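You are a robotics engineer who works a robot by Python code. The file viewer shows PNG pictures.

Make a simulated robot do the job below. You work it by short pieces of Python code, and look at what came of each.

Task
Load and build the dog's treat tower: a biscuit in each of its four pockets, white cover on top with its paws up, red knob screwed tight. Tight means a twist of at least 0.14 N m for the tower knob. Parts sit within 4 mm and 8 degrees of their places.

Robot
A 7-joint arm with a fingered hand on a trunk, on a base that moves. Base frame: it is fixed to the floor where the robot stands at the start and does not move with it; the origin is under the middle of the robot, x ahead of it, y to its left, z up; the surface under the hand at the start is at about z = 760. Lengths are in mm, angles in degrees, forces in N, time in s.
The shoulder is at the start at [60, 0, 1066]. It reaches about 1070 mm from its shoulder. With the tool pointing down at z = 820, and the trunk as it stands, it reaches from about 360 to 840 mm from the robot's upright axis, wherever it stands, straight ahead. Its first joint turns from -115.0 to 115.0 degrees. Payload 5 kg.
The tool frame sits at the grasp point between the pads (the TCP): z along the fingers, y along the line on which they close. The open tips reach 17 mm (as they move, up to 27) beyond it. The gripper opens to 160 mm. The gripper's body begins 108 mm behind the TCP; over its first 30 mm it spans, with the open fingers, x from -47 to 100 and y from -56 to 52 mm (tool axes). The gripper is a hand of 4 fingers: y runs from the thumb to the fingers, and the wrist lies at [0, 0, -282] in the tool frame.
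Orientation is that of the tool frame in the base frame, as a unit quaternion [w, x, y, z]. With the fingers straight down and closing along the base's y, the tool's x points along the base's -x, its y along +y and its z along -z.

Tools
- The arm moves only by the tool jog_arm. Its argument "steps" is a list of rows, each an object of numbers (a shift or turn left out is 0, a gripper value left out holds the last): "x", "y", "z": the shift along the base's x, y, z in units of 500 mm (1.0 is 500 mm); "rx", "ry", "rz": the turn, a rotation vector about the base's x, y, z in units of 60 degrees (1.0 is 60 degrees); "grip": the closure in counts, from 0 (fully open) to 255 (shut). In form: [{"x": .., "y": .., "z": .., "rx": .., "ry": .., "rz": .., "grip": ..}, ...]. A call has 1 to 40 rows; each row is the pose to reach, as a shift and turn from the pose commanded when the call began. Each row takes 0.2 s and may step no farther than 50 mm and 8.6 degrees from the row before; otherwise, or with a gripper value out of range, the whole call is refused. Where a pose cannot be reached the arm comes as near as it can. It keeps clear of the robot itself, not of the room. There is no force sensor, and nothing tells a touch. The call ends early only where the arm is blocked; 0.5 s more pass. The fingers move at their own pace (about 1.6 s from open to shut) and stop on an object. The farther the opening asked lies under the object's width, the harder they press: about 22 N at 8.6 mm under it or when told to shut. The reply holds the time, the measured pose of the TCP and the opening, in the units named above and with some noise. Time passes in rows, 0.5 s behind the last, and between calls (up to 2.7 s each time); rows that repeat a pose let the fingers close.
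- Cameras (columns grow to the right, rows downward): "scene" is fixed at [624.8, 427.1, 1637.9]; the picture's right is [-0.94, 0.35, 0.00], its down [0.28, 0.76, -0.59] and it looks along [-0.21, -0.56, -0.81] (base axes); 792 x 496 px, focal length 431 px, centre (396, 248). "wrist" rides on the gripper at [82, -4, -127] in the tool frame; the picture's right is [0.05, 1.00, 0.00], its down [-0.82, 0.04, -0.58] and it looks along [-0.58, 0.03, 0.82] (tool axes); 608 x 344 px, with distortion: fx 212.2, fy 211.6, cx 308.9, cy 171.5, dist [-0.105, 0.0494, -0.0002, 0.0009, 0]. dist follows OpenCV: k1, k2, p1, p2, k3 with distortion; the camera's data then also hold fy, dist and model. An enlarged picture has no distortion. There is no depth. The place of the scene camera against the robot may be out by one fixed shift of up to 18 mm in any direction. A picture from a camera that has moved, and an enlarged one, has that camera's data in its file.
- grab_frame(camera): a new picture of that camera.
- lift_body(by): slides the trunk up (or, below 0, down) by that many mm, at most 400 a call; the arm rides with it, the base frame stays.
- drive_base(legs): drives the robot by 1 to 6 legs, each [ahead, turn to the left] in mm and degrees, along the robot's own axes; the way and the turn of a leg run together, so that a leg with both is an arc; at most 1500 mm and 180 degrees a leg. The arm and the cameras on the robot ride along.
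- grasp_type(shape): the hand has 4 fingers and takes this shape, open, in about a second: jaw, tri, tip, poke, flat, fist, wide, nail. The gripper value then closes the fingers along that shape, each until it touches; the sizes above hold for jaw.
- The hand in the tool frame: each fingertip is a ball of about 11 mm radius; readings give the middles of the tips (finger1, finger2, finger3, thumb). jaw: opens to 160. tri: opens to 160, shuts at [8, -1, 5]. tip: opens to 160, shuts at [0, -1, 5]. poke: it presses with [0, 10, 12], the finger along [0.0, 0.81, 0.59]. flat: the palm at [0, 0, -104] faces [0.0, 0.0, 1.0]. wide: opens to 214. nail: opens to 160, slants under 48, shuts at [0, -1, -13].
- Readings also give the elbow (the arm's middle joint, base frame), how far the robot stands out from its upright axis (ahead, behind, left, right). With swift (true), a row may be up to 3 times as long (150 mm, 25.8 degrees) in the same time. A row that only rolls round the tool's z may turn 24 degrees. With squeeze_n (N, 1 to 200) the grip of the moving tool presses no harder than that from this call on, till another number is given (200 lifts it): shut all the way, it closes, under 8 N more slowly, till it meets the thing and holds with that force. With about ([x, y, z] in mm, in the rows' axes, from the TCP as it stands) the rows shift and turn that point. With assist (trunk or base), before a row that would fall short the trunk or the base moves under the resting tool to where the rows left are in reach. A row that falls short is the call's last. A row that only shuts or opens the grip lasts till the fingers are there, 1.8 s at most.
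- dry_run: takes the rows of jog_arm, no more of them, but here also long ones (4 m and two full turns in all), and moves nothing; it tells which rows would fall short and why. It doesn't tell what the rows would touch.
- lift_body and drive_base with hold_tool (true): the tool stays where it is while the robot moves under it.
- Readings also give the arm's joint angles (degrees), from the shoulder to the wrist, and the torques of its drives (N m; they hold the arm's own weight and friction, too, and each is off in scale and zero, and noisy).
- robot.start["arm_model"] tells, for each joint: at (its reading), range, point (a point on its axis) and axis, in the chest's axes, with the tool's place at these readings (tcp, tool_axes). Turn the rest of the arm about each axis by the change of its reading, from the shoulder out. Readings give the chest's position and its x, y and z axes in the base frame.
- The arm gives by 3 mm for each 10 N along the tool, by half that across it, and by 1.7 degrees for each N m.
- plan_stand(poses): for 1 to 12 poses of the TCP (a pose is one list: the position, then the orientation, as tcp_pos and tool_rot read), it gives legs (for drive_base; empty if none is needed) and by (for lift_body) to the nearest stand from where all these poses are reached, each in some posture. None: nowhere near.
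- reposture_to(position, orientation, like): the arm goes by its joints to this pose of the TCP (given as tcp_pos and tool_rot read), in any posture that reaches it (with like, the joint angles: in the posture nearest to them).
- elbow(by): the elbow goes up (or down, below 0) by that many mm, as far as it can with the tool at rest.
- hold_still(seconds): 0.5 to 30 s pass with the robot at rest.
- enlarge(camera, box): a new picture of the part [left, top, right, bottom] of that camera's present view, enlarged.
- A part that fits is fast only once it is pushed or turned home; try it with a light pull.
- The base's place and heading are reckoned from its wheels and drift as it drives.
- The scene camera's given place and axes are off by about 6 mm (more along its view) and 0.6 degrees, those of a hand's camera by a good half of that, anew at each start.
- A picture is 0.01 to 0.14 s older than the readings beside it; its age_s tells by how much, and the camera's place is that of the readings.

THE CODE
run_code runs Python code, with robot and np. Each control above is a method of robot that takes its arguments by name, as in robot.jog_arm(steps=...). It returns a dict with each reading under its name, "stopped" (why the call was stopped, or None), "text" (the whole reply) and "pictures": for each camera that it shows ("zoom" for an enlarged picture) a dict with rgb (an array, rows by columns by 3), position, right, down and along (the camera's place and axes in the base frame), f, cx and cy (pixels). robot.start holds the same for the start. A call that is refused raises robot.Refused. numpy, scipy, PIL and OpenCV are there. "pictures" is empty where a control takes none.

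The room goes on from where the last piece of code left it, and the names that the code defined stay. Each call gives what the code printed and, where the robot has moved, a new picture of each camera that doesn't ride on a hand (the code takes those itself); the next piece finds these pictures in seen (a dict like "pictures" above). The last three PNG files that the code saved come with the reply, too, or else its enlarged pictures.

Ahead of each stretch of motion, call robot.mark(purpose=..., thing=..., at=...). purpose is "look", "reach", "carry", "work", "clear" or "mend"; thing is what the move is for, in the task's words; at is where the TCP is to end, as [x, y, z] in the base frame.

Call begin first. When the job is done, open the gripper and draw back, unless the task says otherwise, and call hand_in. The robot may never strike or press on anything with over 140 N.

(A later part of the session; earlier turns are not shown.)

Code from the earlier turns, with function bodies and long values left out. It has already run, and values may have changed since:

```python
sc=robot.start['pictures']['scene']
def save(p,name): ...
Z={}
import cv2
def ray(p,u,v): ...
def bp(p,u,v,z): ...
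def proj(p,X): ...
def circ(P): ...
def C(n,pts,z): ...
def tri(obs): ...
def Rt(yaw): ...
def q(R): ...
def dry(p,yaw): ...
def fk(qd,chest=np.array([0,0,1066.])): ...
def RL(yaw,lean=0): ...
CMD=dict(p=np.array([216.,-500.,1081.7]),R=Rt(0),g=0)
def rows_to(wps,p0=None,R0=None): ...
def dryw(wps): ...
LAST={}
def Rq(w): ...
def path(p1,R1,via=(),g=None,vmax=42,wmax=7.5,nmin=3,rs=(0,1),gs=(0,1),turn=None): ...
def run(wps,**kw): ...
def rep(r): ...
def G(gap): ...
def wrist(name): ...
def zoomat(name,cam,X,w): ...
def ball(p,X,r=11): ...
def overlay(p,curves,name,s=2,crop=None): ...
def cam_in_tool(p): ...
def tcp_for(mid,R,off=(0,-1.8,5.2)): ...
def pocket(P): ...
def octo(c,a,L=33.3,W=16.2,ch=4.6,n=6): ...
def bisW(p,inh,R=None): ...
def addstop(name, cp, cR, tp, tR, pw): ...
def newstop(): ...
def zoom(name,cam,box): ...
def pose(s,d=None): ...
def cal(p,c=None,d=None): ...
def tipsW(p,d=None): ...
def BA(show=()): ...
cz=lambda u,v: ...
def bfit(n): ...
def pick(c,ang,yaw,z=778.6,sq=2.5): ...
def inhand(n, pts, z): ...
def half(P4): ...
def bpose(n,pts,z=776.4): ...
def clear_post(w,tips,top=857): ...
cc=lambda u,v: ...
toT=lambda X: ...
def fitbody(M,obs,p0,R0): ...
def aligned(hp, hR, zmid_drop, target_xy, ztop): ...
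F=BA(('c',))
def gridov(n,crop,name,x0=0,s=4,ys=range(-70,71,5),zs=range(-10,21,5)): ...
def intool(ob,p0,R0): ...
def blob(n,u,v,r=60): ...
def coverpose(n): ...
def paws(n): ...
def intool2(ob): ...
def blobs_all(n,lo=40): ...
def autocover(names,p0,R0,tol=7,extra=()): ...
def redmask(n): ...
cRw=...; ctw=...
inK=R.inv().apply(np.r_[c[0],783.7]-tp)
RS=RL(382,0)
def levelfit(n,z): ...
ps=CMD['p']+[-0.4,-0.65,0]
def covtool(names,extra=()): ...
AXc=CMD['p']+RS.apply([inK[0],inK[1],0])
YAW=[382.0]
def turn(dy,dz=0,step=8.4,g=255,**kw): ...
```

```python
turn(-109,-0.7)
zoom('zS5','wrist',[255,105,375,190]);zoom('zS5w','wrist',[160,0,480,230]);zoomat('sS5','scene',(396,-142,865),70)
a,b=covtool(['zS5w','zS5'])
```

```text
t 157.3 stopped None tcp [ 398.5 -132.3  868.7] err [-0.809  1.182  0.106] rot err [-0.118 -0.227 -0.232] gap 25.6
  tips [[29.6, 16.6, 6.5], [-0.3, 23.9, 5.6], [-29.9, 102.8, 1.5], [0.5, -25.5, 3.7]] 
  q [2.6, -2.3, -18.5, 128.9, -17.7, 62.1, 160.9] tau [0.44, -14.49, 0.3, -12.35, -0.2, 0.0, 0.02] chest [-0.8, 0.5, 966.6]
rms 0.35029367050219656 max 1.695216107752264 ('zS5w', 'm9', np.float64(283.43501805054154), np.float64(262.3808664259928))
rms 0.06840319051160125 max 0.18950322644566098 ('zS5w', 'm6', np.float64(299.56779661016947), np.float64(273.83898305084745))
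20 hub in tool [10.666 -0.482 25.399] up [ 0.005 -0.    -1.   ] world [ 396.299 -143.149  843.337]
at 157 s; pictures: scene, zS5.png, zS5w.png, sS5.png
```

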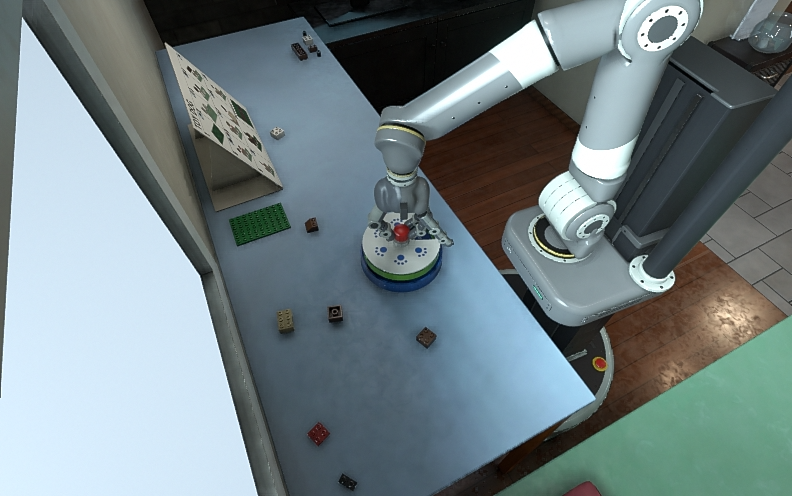

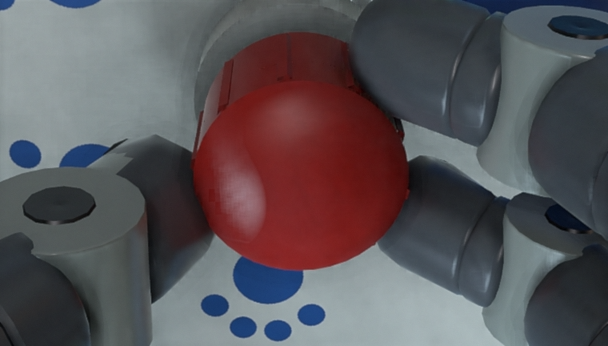

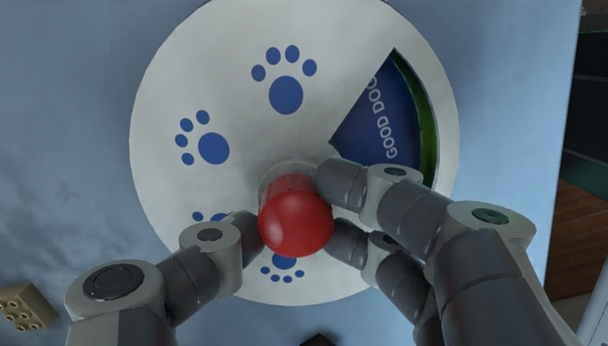

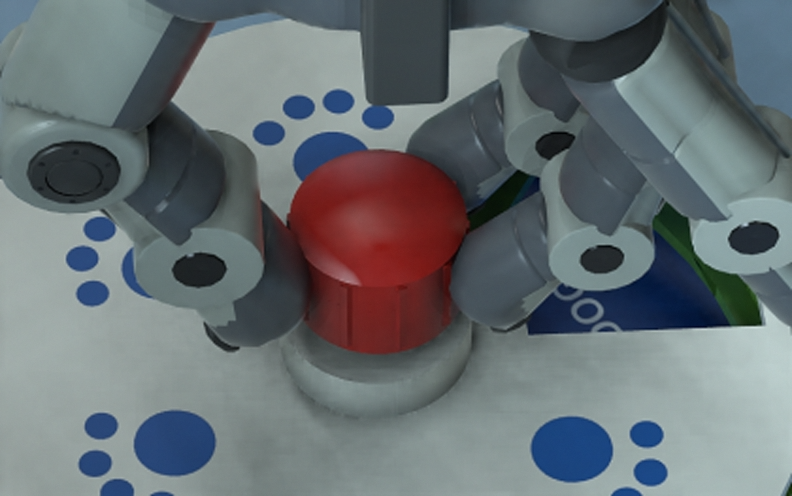

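```python
def knobz(n,pts):
    p=cal(Z[n]);f=lambda z:np.mean([np.linalg.norm(bp(p,u,v,z)[:2]-F['post'][:2]) for u,v in pts])-18
    zs=np.arange(838,862,0.05);return zs[np.argmin([abs(f(z)) for z in zs])]
print('bottom z',knobz('sS2',[(327,335),(360,345)]),knobz('sS4',[(327,339),(380,351)]),knobz('sS5',[(330,344),(380,353.5),(420,346)]))
def unwind(dy,gap=52):
    run([(CMD['p'],CMD['R'],G(gap))])
    n=int(np.ceil(dy/23));y0=YAW[0];R0=CMD['R'];p0=CMD['p'].copy()
    ab=R0.apply([inK[0],inK[1],0]);zax=R0.apply([0,0,-1])
    rows=[dict(rz=dy*i/n/60) for i in range(1,n+1)]
    r=robot.jog_arm(steps=rows,about=[float(v) for v in ab])
    YAW[0]=y0+dy;CMD['R']=RL(YAW[0]);CMD['p']=p0+ab-CMD['R'].apply([inK[0],inK[1],0]);LAST.update(r);rep(r);newstop()
robot.mark(purpose='work',thing='red knob',at=[float(AXc[0]),float(AXc[1]),864.0])
try: unwind(316)
except robot.Refused as e: print('refused',e)
zoom('zS6','wrist',[255,105,375,190]);zoomat('sS6','scene',(396,-142,865),70)
```

```text
bottom z 854.1499999999853 852.6999999999866 851.6499999999876
t 158.8 stopped None tcp [ 398.4 -132.8  867.9] err [-0.909  0.682 -0.694] rot err [-0.025 -0.16   0.021] gap 51.5
  tips [[30.3, 35.6, 6.3], [0.5, 35.9, 5.7], [-30.3, 123.0, -12.7], [0.0, -38.1, 4.0]] 
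  q [2.6, -2.2, -18.5, 129.0, -17.5, 61.9, 160.6] tau [0.0, -16.43, 0.12, -13.84, -0.08, 0.07, 0.01] chest [-0.8, 0.5, 966.6]
refused row 1 steps farther than a row can; nothing moved
at 159 s; pictures: scene, zS6.png, sS6.png
```

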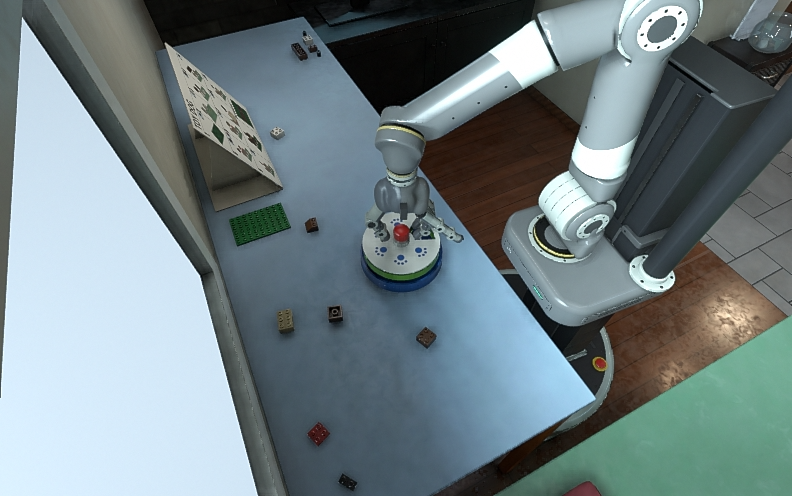

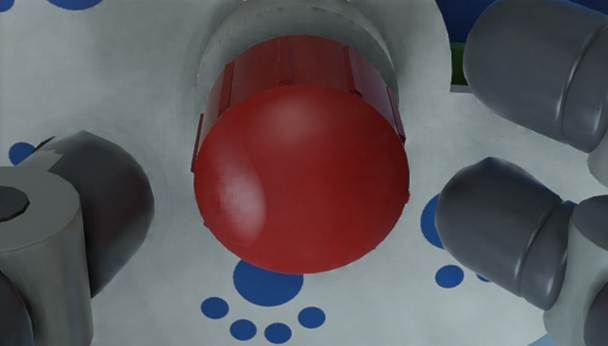

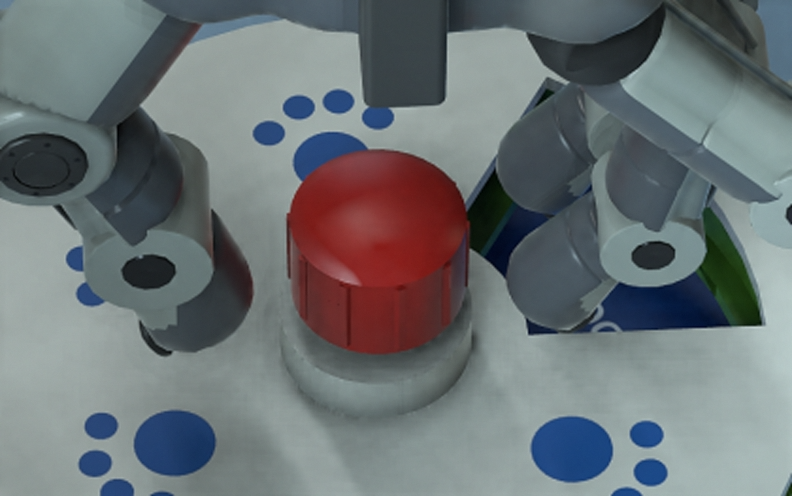

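```python
def unwind(y1,gap=68):
    y0=YAW[0];dy=y1-y0;n=int(np.ceil(dy/23.5))
    p1=np.r_[AXc[:2],CMD['p'][2]]-RL(y1).apply([inK[0],inK[1],0])
    w=[(CMD['p'],RL(y0),G(gap)),(p1,RL(y0+4),G(gap))]
    w+=[(p1,RL(y0+4+(dy-4)*i/n),G(gap)) for i in range(1,n+1)]
    run(w);YAW[0]=y1;newstop()
unwind(390)
zoom('zS7','wrist',[255,105,375,190]);zoomat('sS7','scene',(396,-142,865),70)
```

```text
t 162.9 stopped None tcp [ 404.8 -137.   868.5] err [-0.005  1.143 -0.094] rot err [ 0.03  -0.111  0.38 ] gap 67.5
  tips [[30.4, 45.0, 6.0], [-0.2, 45.1, 5.4], [-30.2, 122.1, -13.4], [0.4, -45.8, 4.0]] 
  q [1.2, -1.2, -20.6, 127.9, -17.1, 62.1, -158.7] tau [-0.51, -15.58, 0.13, -14.01, -0.05, -0.05, 0.04] chest [-0.8, 0.5, 966.6]
at 163 s; pictures: scene, zS7.png, sS7.png
```

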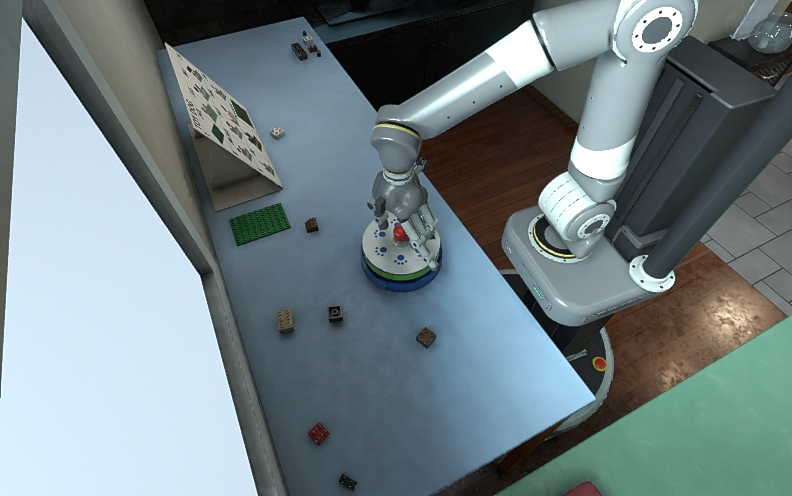

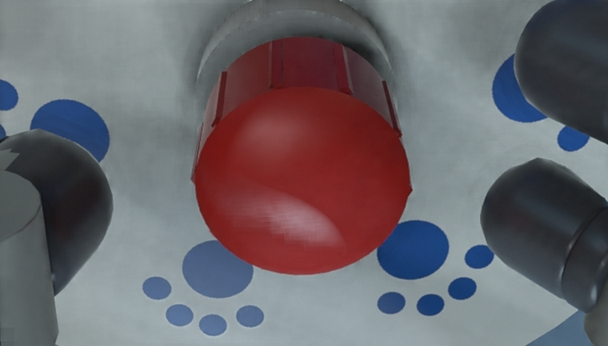

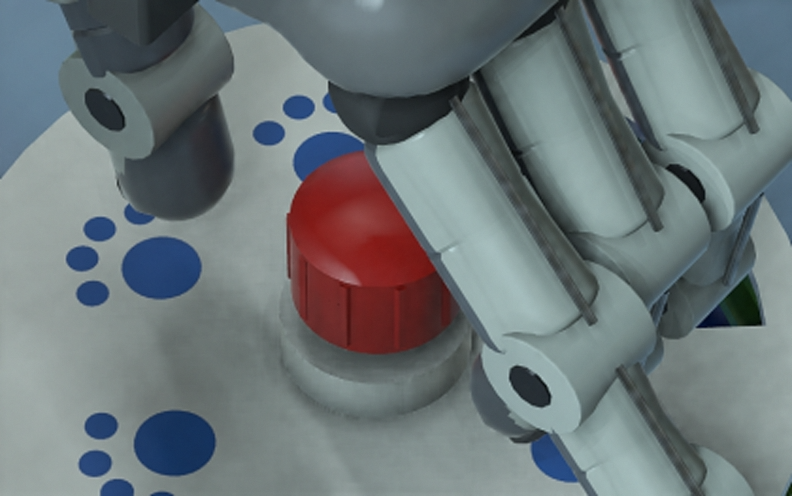

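```python
def regrip(sq=8,press=1.0):
    p=CMD['p'];R=CMD['R']
    run([(p,R,255),(p,R,255),(p-[0,0,press/2],R,255),(p-[0,0,press],R,255)],squeeze_n=sq);newstop()
def look(tag):
    zoom('z'+tag,'wrist',[255,105,375,190]);zoomat('s'+tag,'scene',(396,-142,865),70)
    try: print('cover',levelfit('s'+tag,832.0))
    except Exception as e: print('cover fit failed',e)
regrip();zoom('zR2','wrist',[255,105,375,190])
turn(-160,-1.35);look('S8')
```

```text
t 165.7 stopped None tcp [ 404.8 -139.5  865.8] err [-0.005 -1.357 -1.794] rot err [ 0.17  -0.192 -0.093] gap 24.4
  tips [[30.3, 17.2, 5.0], [-0.4, 25.3, 6.4], [-29.8, 113.5, -5.3], [0.1, -25.4, 4.4]] 
  q [1.2, -1.0, -20.6, 128.0, -16.9, 61.8, -158.2] tau [-0.19, -16.63, -0.13, -12.65, 0.03, 0.19, 0.01] chest [-0.8, 0.5, 966.7]
t 170.2 stopped None tcp [ 389.1 -150.2  866.5] err [-0.251  0.324  0.256] rot err [-0.208 -0.097 -0.098] gap 23.1
  tips [[29.3, 15.9, 6.1], [-0.1, 23.8, 5.7], [-29.8, 94.2, 4.3], [0.1, -25.4, 4.4]] 
  q [5.1, -2.2, -19.0, 129.5, -17.6, 61.5, 0.1] tau [0.6, -15.52, 0.06, -15.45, -0.34, -0.43, -0.05] chest [-1.0, 0.7, 966.6]
cover (array([ 396.563, -143.234]), np.float64(-83.31234143014944), 11)
at 170 s; pictures: scene, zR2.png, zS8.png, sS8.png
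```

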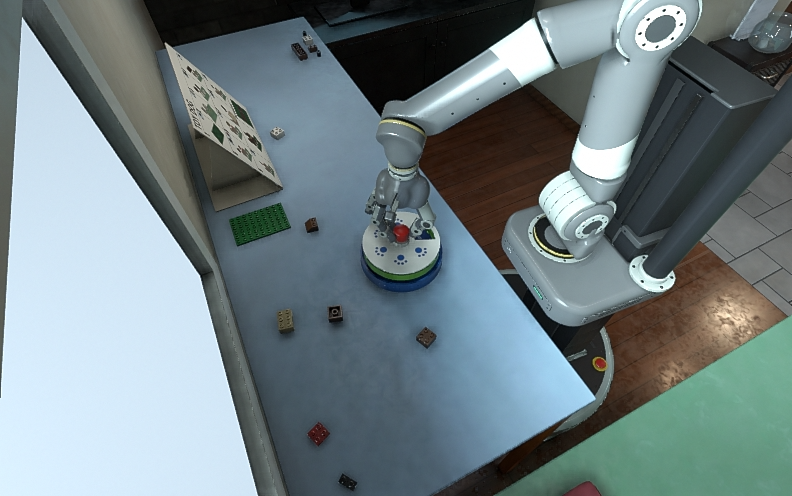

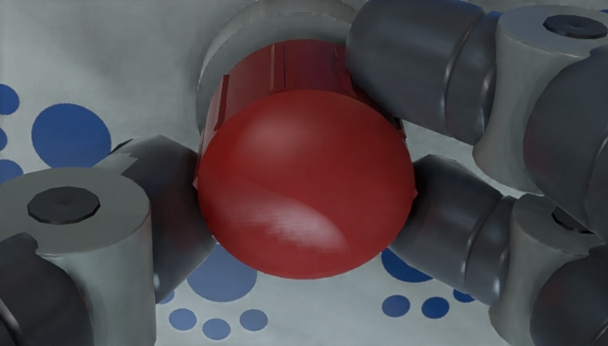

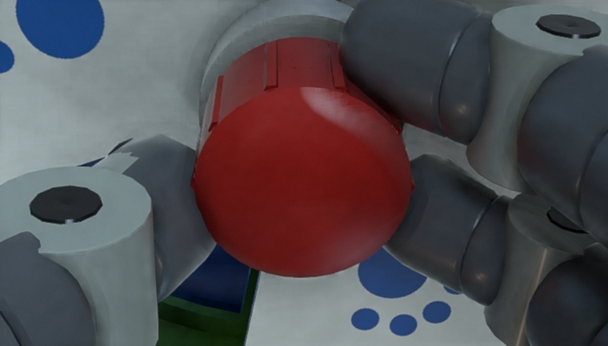

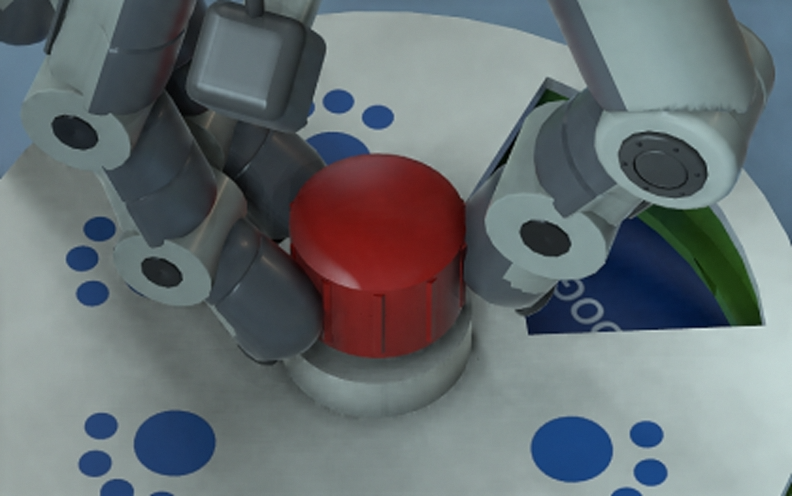

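```python
turn(-162,-1.7);look('S9')
```

```text
t 174.7 stopped None tcp [ 401.2 -133.6  864.5] err [ 1.237  0.137 -0.044] rot err [ 0.033 -0.254  0.143] gap 23.0
  tips [[29.3, 15.9, 6.1], [0.0, 24.6, 5.8], [-29.8, 94.2, 4.3], [0.1, -25.4, 4.4]] 
  q [9.4, -1.5, -11.9, 129.1, -16.9, 61.0, 164.5] tau [0.39, -16.73, 0.35, -13.01, -0.22, 0.06, -0.04] chest [-0.8, 0.6, 966.6]
cover (array([ 396.577, -143.249]), np.float64(-83.31211216802247), 11)
at 175 s; pictures: scene, zS9.png, sS9.png
```

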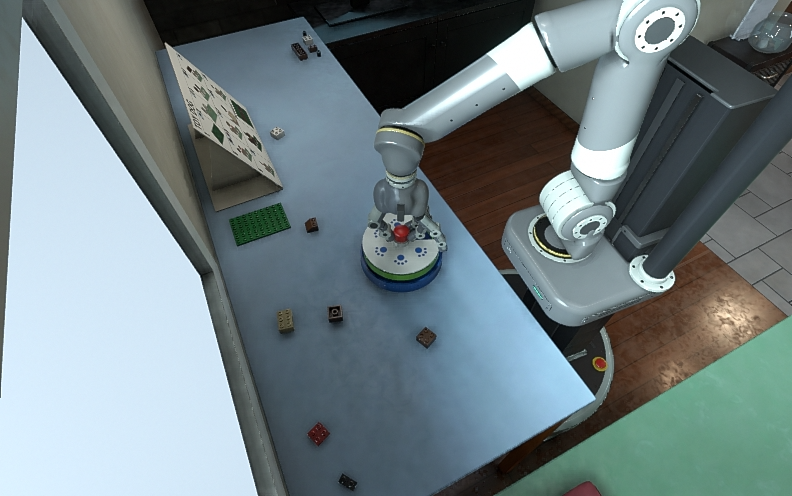

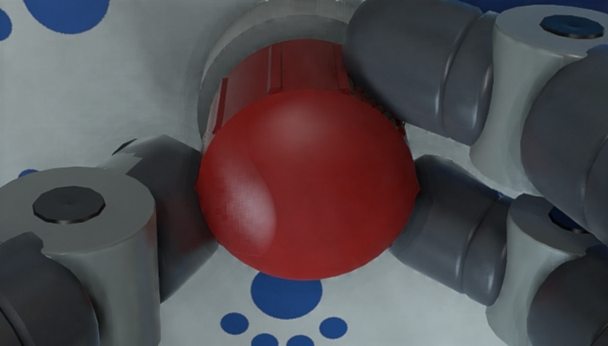

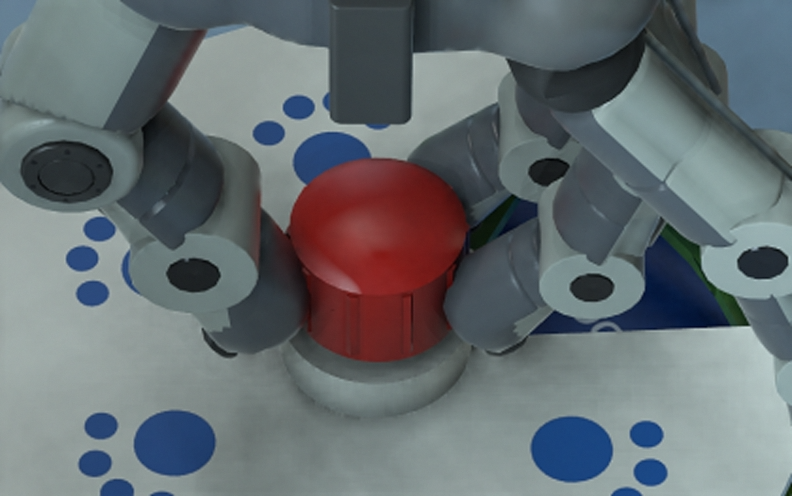

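```python
print(knobz('sS9',[(330,351),(380,361.5),(420,354)]))
def unwind(y1,gap=68,dz=0):
    y0=YAW[0];dy=y1-y0;n=int(np.ceil(dy/23.5))
    p1=np.r_[AXc[:2],CMD['p'][2]+dz]-RL(y1).apply([inK[0],inK[1],0])
    w=[(CMD['p'],RL(y0),G(gap)),(p1,RL(y0+4),G(gap))]
    w+=[(p1,RL(y0+4+(dy-4)*i/n),G(gap)) for i in range(1,n+1)]
    run(w);YAW[0]=y1;newstop()
unwind(392,dz=1.0)
regrip(press=1.2);zoom('zR3','wrist',[255,105,375,190])
turn(-160,-1.5);look('S10')
```

```text
849.0999999999899
t 179.6 stopped None tcp [ 404.5 -138.   865.7] err [-0.131 -0.162  0.156] rot err [ 0.142 -0.079 -0.062] gap 66.6
  tips [[30.6, 43.9, 6.8], [-0.1, 43.8, 6.7], [-29.6, 124.1, -15.2], [0.2, -46.7, 5.0]] 
  q [7.4, -0.8, -14.4, 128.1, -16.7, 61.5, -160.4] tau [0.14, -17.45, 0.25, -13.72, -0.05, 0.01, 0.0] chest [-0.8, 0.5, 966.6]
t 182.3 stopped None tcp [ 405.8 -137.1  863.9] err [ 1.169  0.738 -0.444] rot err [ 0.142 -0.079 -0.062] gap 22.3
  tips [[30.9, 16.6, 6.3], [-0.3, 25.8, 5.8], [-29.6, 109.0, -2.5], [0.2, -26.5, 3.4]] 
  q [7.4, -0.7, -14.4, 128.1, -16.6, 61.4, -160.1] tau [-0.27, -16.66, 0.35, -13.06, -0.09, 0.02, -0.06] chest [-0.8, 0.5, 966.7]
t 186.7 stopped None tcp [ 388.4 -151.1  862.1] err [-1.218 -0.349 -0.744] rot err [ 0.103  0.05  -0.202] gap 23.4
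  tips [[29.6, 16.9, 6.7], [0.4, 23.9, 6.0], [-29.1, 97.5, 3.8], [0.5, -24.4, 4.6]] 
  q [10.0, -1.8, -14.3, 129.6, -17.2, 61.1, -2.1] tau [0.36, -18.02, 0.34, -16.65, -0.16, -0.52, -0.08] chest [-0.8, 0.6, 966.6]
cover (array([ 396.597, -143.236]), np.float64(-83.30763319053207), 10)
at 187 s; pictures: scene, zR3.png, zS10.png, sS10.png
```

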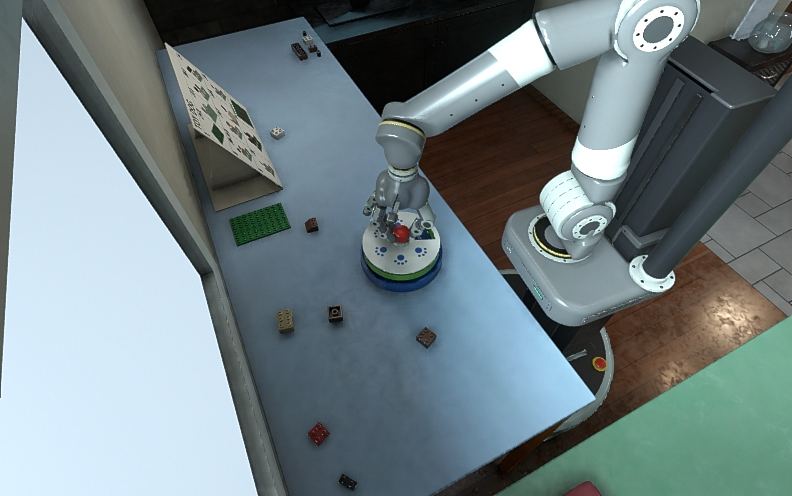

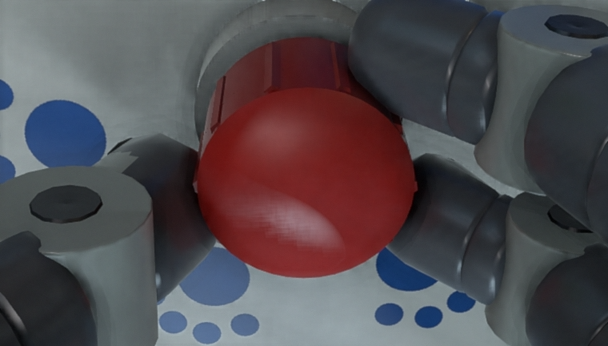

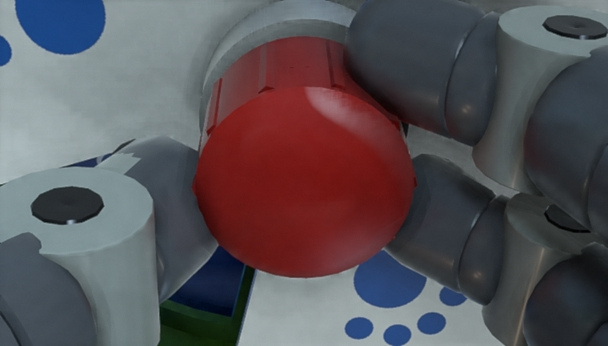

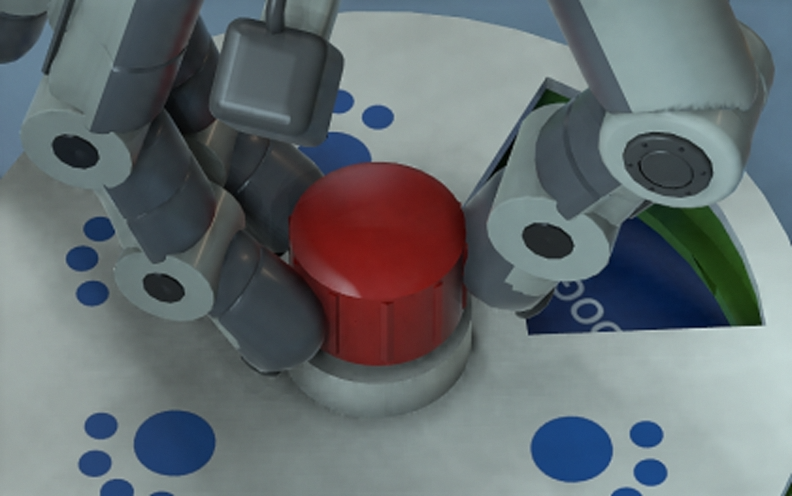

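```python
turn(-109,-1.9);look('S11')
```

```text
t 189.7 stopped None tcp [ 390.9 -133.3  860.8] err [ 0.197  1.117 -0.144] rot err [ 0.055  0.101 -0.129] gap 23.7
  tips [[29.6, 16.9, 6.7], [0.4, 23.9, 6.0], [-30.1, 94.7, 3.9], [0.5, -24.4, 4.6]] 
  q [12.1, -2.3, -9.7, 130.5, -16.8, 60.7, 109.3] tau [-0.22, -15.89, 0.19, -12.64, -0.54, -0.12, 0.04] chest [-0.8, 0.7, 966.6]
cover (array([ 396.592, -143.23 ]), np.float64(-83.33252246071338), 10)
at 190 s; pictures: scene, zS11.png, sS11.png
```

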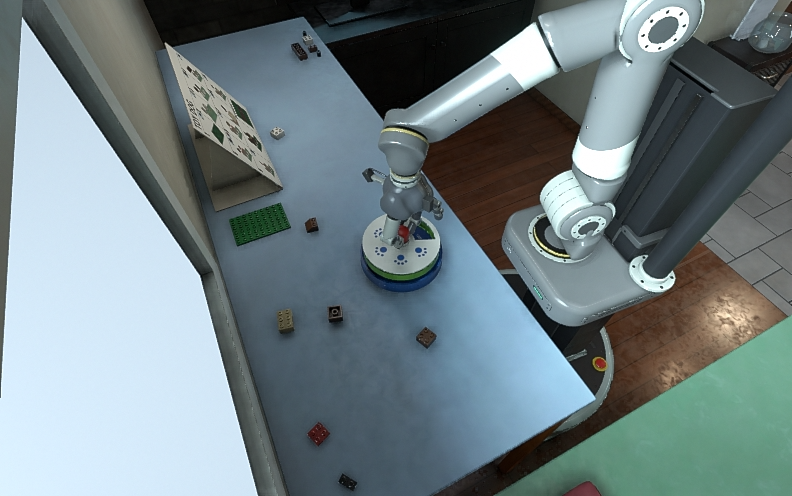

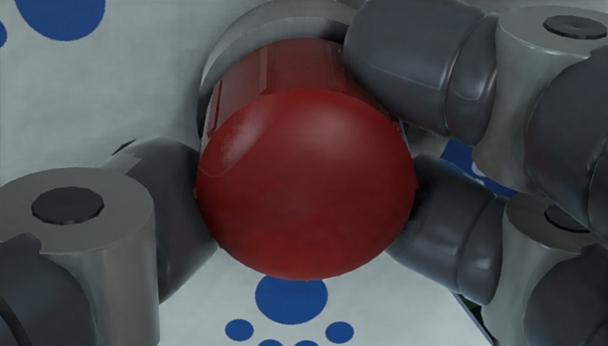

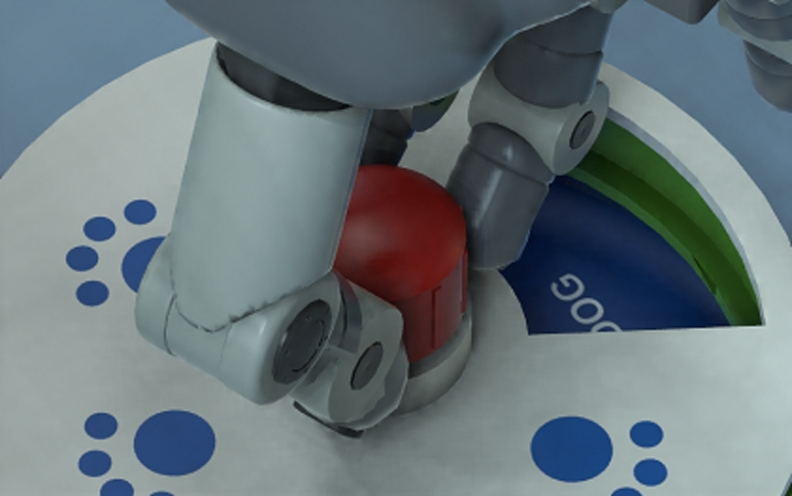

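```python
turn(-54,-0.5);look('S12')
```

```text
t 191.5 stopped None tcp [ 400.4 -133.5  860.2] err [ 0.599  0.169 -0.244] rot err [-0.189 -0.13  -0.19 ] gap 24.0
  tips [[29.6, 16.9, 6.7], [0.4, 23.9, 6.0], [-29.6, 95.0, 4.0], [0.5, -24.4, 4.6]] 
  q [12.9, -1.2, -8.3, 129.4, -16.6, 60.5, 163.9] tau [0.34, -15.35, 0.08, -12.5, -0.4, -0.02, -0.01] chest [-0.8, 0.6, 966.6]
cover (array([ 396.572, -143.266]), np.float64(-83.31615087916202), 10)
at 191 s; pictures: scene, zS12.png, sS12.png
```

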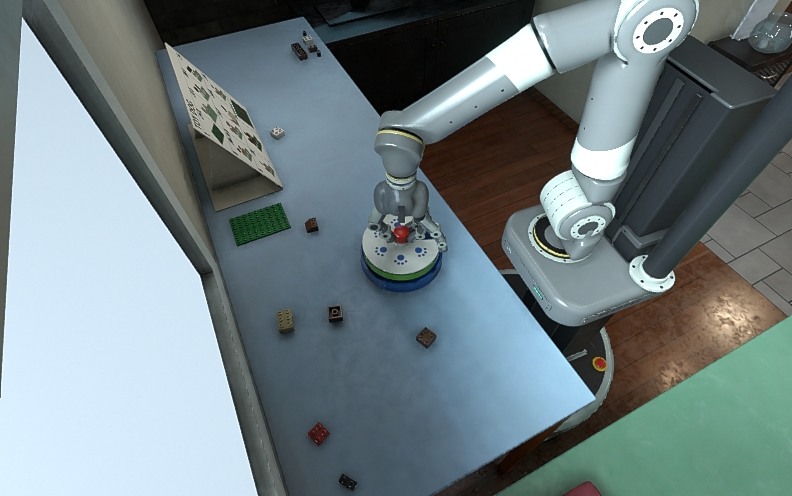

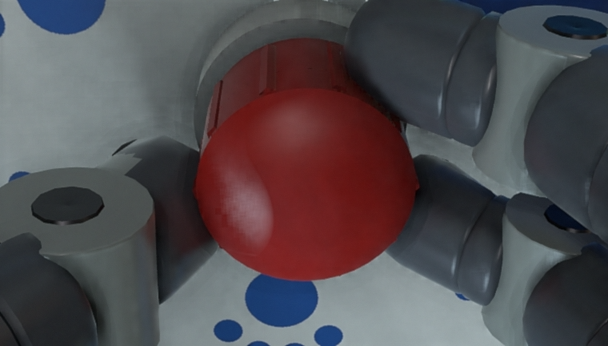

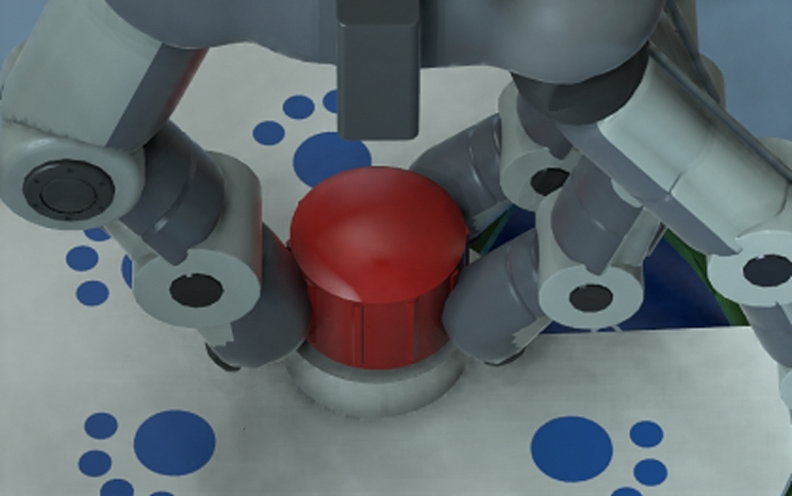

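```python
print(knobz('sS12',[(330,359),(380,369.5),(420,362)]))
r=robot.grab_frame(camera='wrist');print(r.keys())
T=[robot.grab_frame(camera='wrist').get('joint torques') for i in range(4)];print(T)
unwind(372,dz=1.8)
T=[robot.grab_frame(camera='wrist').get('joint torques') for i in range(4)];print(T)
zoom('zS13','wrist',[255,105,375,190])
```

```text
846.3999999999924
dict_keys(['stopped', 'text', 'taken', 'pictures'])
[None, None, None, None]
t 196.2 stopped None tcp [ 406.8 -140.9  862.5] err [0.935 0.204 0.256] rot err [-0.012  0.114  0.402] gap 67.2
  tips [[31.0, 43.7, 6.4], [-0.8, 44.3, 6.3], [-29.6, 125.3, -15.0], [-0.1, -46.5, 4.1]] 
  q [12.5, -0.1, -9.6, 127.9, -16.5, 61.1, -141.1] tau [-0.3, -18.7, -0.17, -13.7, -0.04, 0.08, 0.06] chest [-0.8, 0.5, 966.6]
[None, None, None, None]
at 196 s; pictures: scene, zS13.png
```

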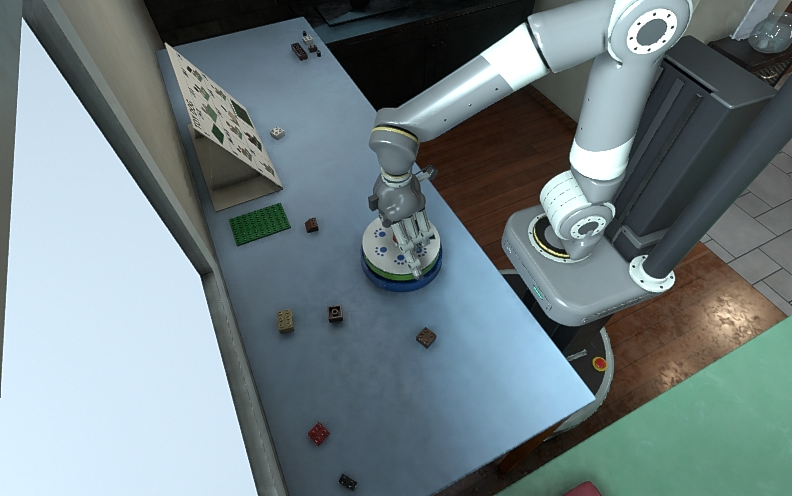

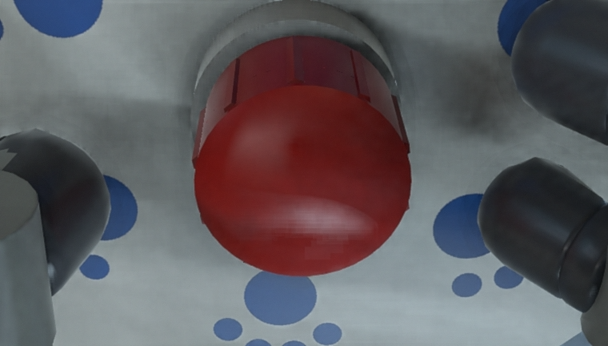

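```python
regrip(sq=14,press=2.4);zoom('zR4','wrist',[255,105,375,190])
turn(-100,-1.0);look('S14')
```

```text
t 198.9 stopped None tcp [ 405.6 -141.7  860.8] err [-0.265 -0.596  0.956] rot err [-0.126  0.102  0.06 ] gap 24.6
  tips [[30.5, 17.5, 5.8], [0.2, 23.9, 5.7], [-29.7, 113.8, -5.3], [0.2, -24.8, 3.9]] 
  q [12.6, 0.1, -9.7, 128.0, -16.4, 60.9, -140.6] tau [-0.91, -17.91, 0.09, -13.04, 0.19, 0.34, -0.13] chest [-0.8, 0.4, 966.6]
t 201.7 stopped None tcp [ 395.8 -152.   858. ] err [-0.309  1.024 -0.844] rot err [ 0.242  0.085 -0.217] gap 24.3
  tips [[29.8, 16.1, 5.2], [0.6, 22.7, 5.3], [-30.6, 94.5, 4.4], [0.2, -24.8, 3.9]] 
  q [13.4, -0.3, -11.2, 128.7, -16.2, 60.6, -42.7] tau [-1.03, -15.98, 0.4, -14.13, 0.66, -0.23, 0.01] chest [-1.1, 0.4, 966.6]
cover (array([ 396.513, -143.259]), np.float64(-83.39281412194872), 11)
at 202 s; pictures: scene, zR4.png, zS14.png, sS14.png
```

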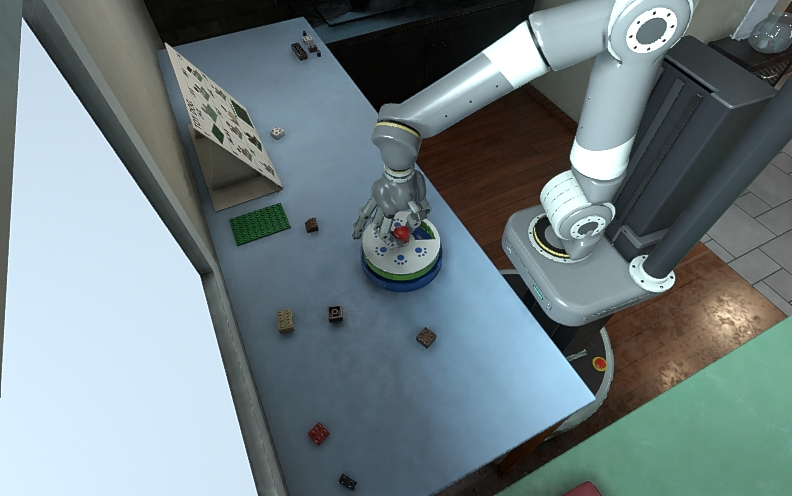

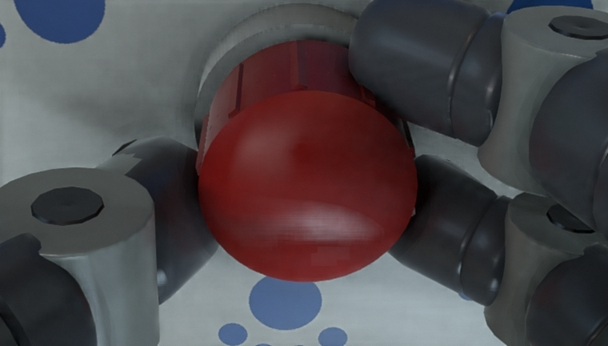

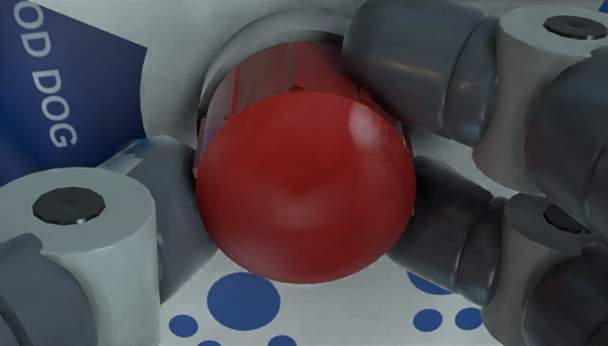

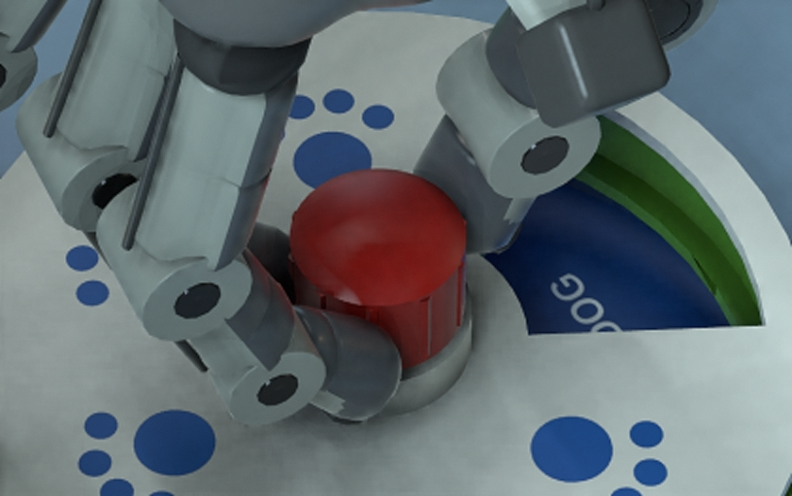

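```python
turn(-33,-0.8);look('S15')
```

```text
t 202.8 stopped None tcp [ 391.6 -151.7  859.6] err [ 0.986 -0.231  1.556] rot err [0.456 0.126 0.234] gap 24.2
  tips [[29.8, 16.1, 5.2], [-0.2, 24.2, 5.7], [-30.6, 94.5, 4.4], [0.6, -24.3, 3.8]] 
  q [13.6, -1.1, -11.1, 129.7, -16.2, 60.4, -10.2] tau [-0.29, -15.55, 0.34, -12.71, 0.54, -0.26, 0.26] chest [-1.1, 0.5, 966.7]
cover (array([ 396.757, -143.332]), np.float64(-83.35905842956235), 9)
at 203 s; pictures: scene, zS15.png, sS15.png
```

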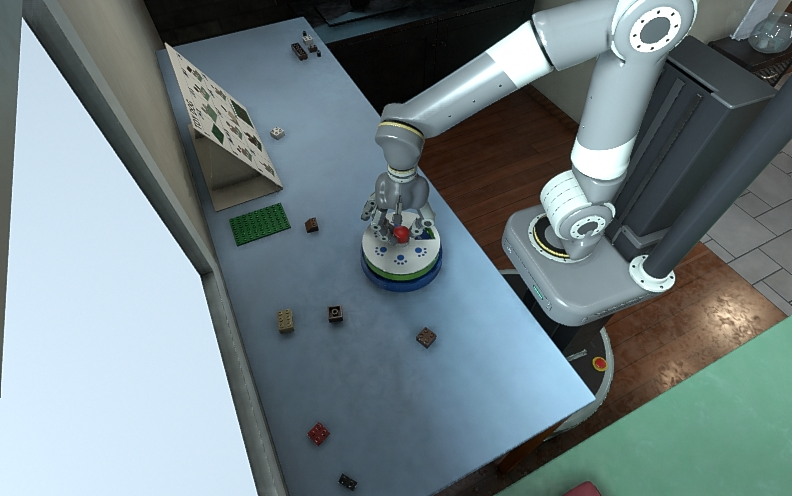

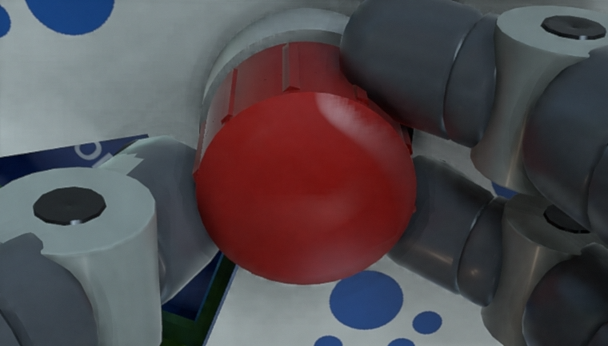

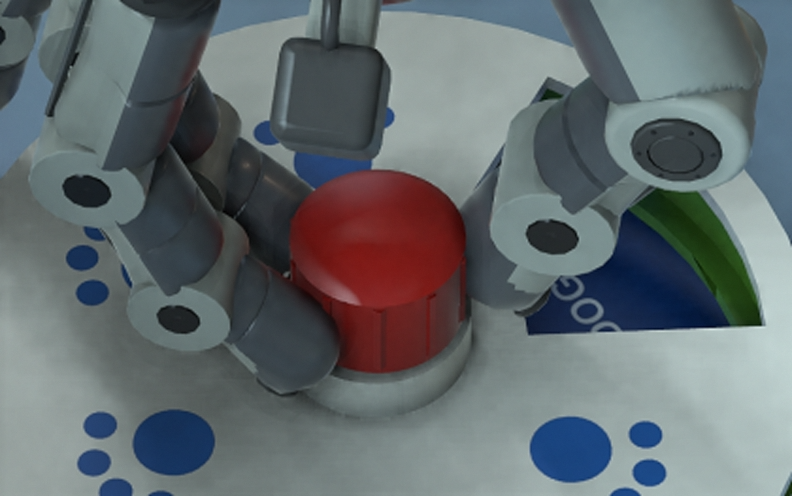

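```python
turn(-3,0,step=1.5);look('S16')
```

```text
t 203.5 stopped None tcp [ 391.1 -151.3  859.9] err [ 0.924 -0.124  1.856] rot err [ 0.31  -0.095  0.462] gap 23.4
  tips [[29.8, 16.1, 5.2], [-0.2, 24.2, 5.7], [-30.6, 94.5, 4.4], [0.6, -24.3, 3.8]] 
  q [13.6, -1.5, -11.0, 130.0, -16.2, 60.1, -7.2] tau [-1.03, -15.99, 0.7, -12.45, 0.48, -0.03, 0.25] chest [-1.0, 0.5, 966.6]
cover (array([ 396.756, -143.309]), np.float64(-83.51927519569195), 9)
at 203 s; pictures: scene, zS16.png, sS16.png
```

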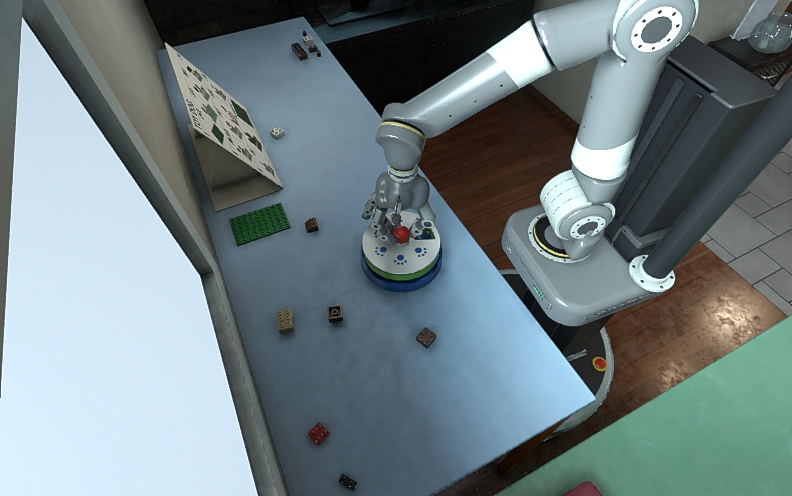

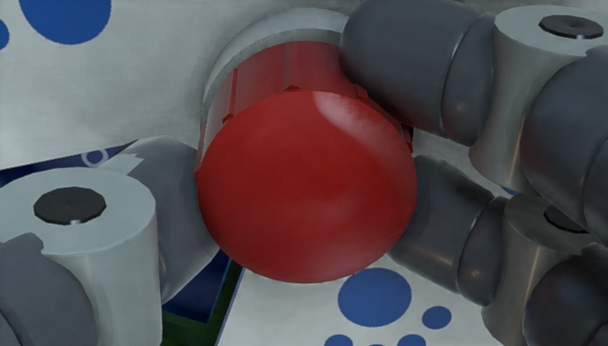

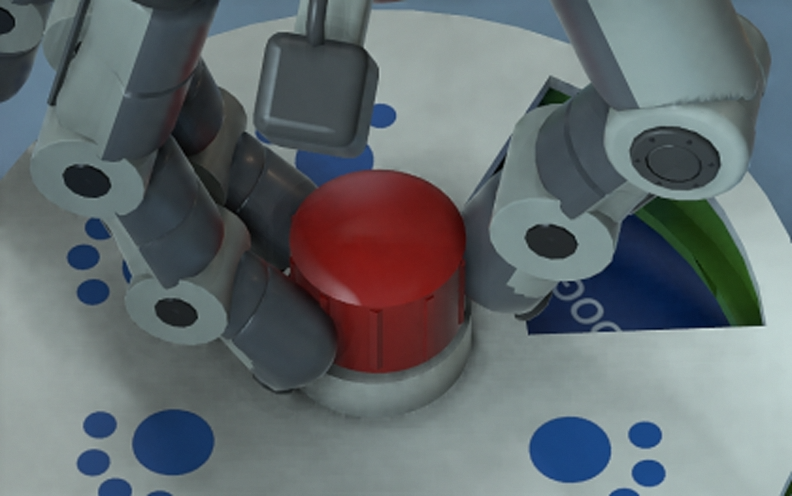

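```python
p0=CMD['p'].copy();R0=CMD['R']
end=np.array([385,-215,1000.])
robot.mark(purpose='clear',thing='red knob',at=[float(v) for v in end])
run([(p0+[0,0,1.5],R0,G(60))])
zoom('zEnd0','wrist',[255,105,375,190])
w=path(end,R0,via=[p0+[0,0,100]],g=0,gs=(0.2,0.9),vmax=34)
run(w);newstop()
zoom('sEnd','scene',[345,200,465,300]);zoomat('sEnd2','scene',(396,-142,865),70);wrist('wEnd')
print(levelfit('sEnd',832.0))
```

```text
t 204.1 stopped None tcp [ 389.  -149.7  859.7] err [-1.176  1.476  0.156] rot err [ 0.054 -0.101  0.361] gap 27.0
  tips [[30.1, 16.8, 5.1], [0.4, 26.0, 6.0], [-30.6, 94.5, 4.4], [-0.3, -26.7, 3.3]] 
  q [13.5, -1.5, -10.9, 130.0, -16.3, 60.2, -6.9] tau [-0.17, -16.67, 0.01, -14.21, -0.5, -0.17, 0.04] chest [-0.7, 0.6, 966.6]
t 206.3 stopped None tcp [ 385.5 -217.1  998.5] err [ 0.5 -2.1 -1.5] rot err [ 0.155 -0.047  0.307] gap 158.1
  tips [[29.7, 89.7, 6.3], [-0.3, 88.7, 6.2], [-29.7, 123.2, -12.5], [0.0, -91.3, 4.2]] 
  q [17.0, -5.6, -15.6, 112.1, -27.0, 87.2, -23.7] tau [0.03, -15.78, 0.03, -15.94, -0.1, 0.06, 0.02] chest [-0.8, 0.5, 966.6]
(array([ 396.605, -143.336]), np.float64(-83.67550033258544), 25)
at 206 s; pictures: scene, sEnd.png, sEnd2.png, wEnd.png
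```

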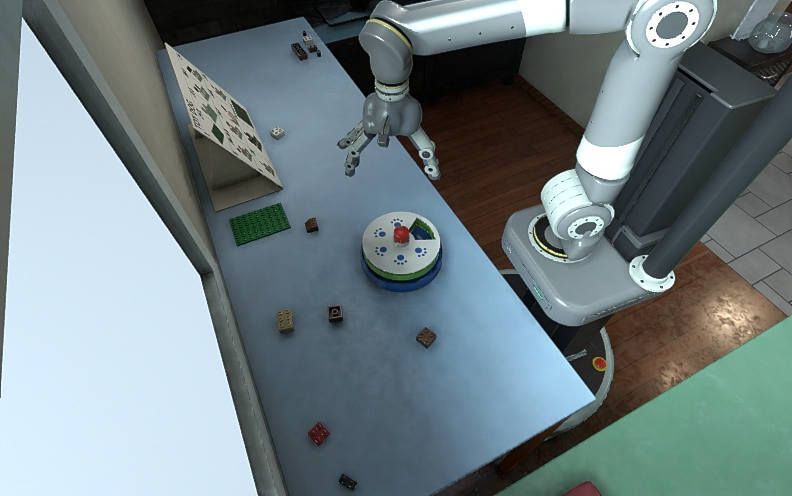

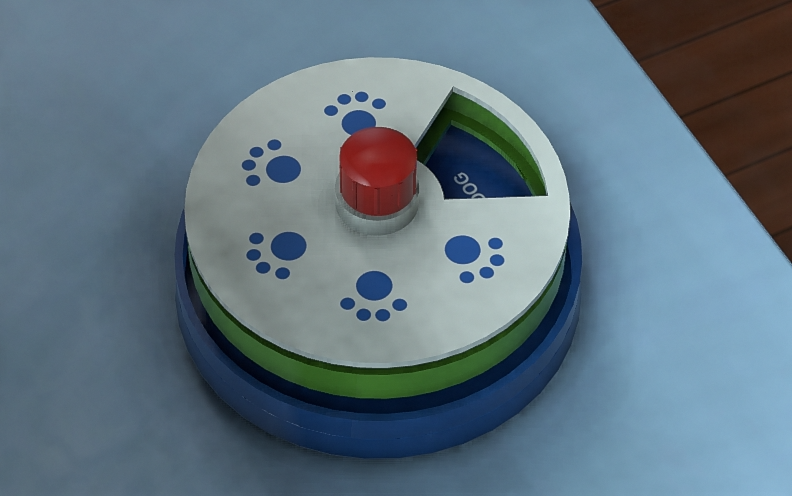

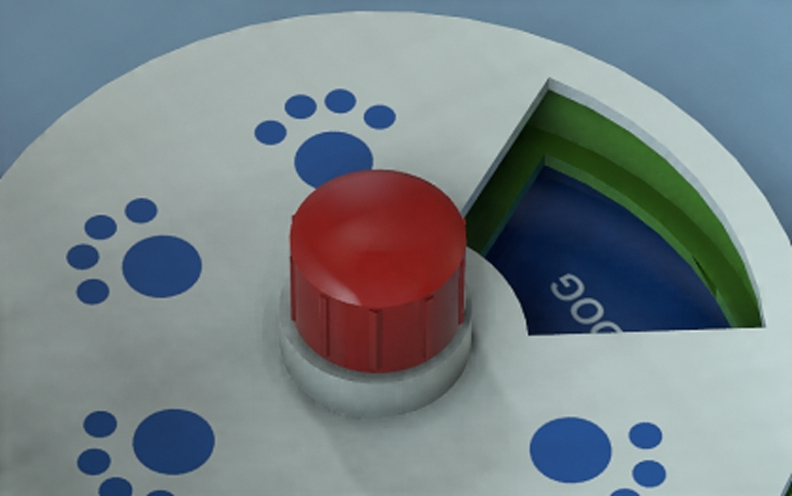

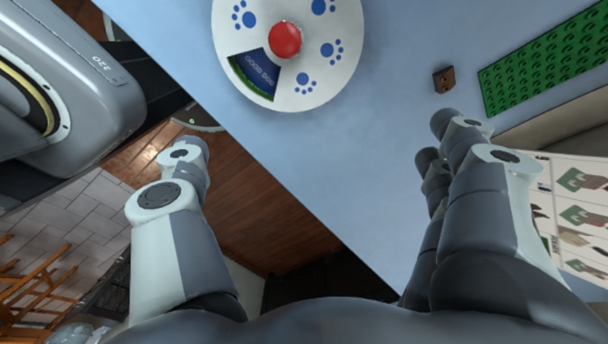

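```python
print('knob foot z',knobz('sEnd2',[(330,363),(380,373),(420,365)]))
a,b=autocover(['sEnd'],ctw,cRw,tol=7);print('cover tilt',np.degrees(np.arccos(b.apply([0,0,1])[2])))
now=robot.grab_frame(camera='scene')['pictures']['scene']
A=np.asarray(sc['rgb']).astype(float);B=np.asarray(now['rgb']).astype(float)
for n,(u,v) in dict(b1=(311,224),b2=(335,312),b3=(426,336),b4=(285,319),b5=(318,433),b6=(347,481),white=(277,132),plate=(260,224),card=(270,185),far=(303,48)).items():
    t=A[max(v-13,0):v+13,u-13:u+13].astype('float32');s=B[max(v-19,0):v+19,u-19:u+19].astype('float32')
    m=cv2.matchTemplate(s,t,cv2.TM_CCOEFF_NORMED);_,mx,_,loc=cv2.minMaxLoc(m);print(n,round(mx,2),(loc[0]-6,loc[1]-6))
```

```text
knob foot z 845.1999999999935
rms 0.1430064501592356 max 0.853531296357007 ('sEnd', 'm7', np.float64(357.73938879456705), np.float64(121.45925297113752))
rms 0.1430064501592294 max 0.8535312963568725 ('sEnd', 'm7', np.float64(357.73938879456705), np.float64(121.45925297113752))
25 hub in tool [ 66.814 -31.549 155.226] up [ 0.004 -0.001 -1.   ] world [ 396.764 -142.873  843.913]
cover tilt 0.1923629646433749
b1 1.0 (0, 0)
b2 1.0 (0, 0)
b3 0.98 (0, 0)
b4 0.99 (0, 0)
b5 1.0 (0, 0)
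b6 1.0 (0, 0)
white 1.0 (0, 0)
plate 1.0 (0, 0)
card 1.0 (0, 0)
far 1.0 (0, 0)
at 206 s; pictures: none, as the robot has not moved
```

Request:
hand_in()

```text
Handed in.
```

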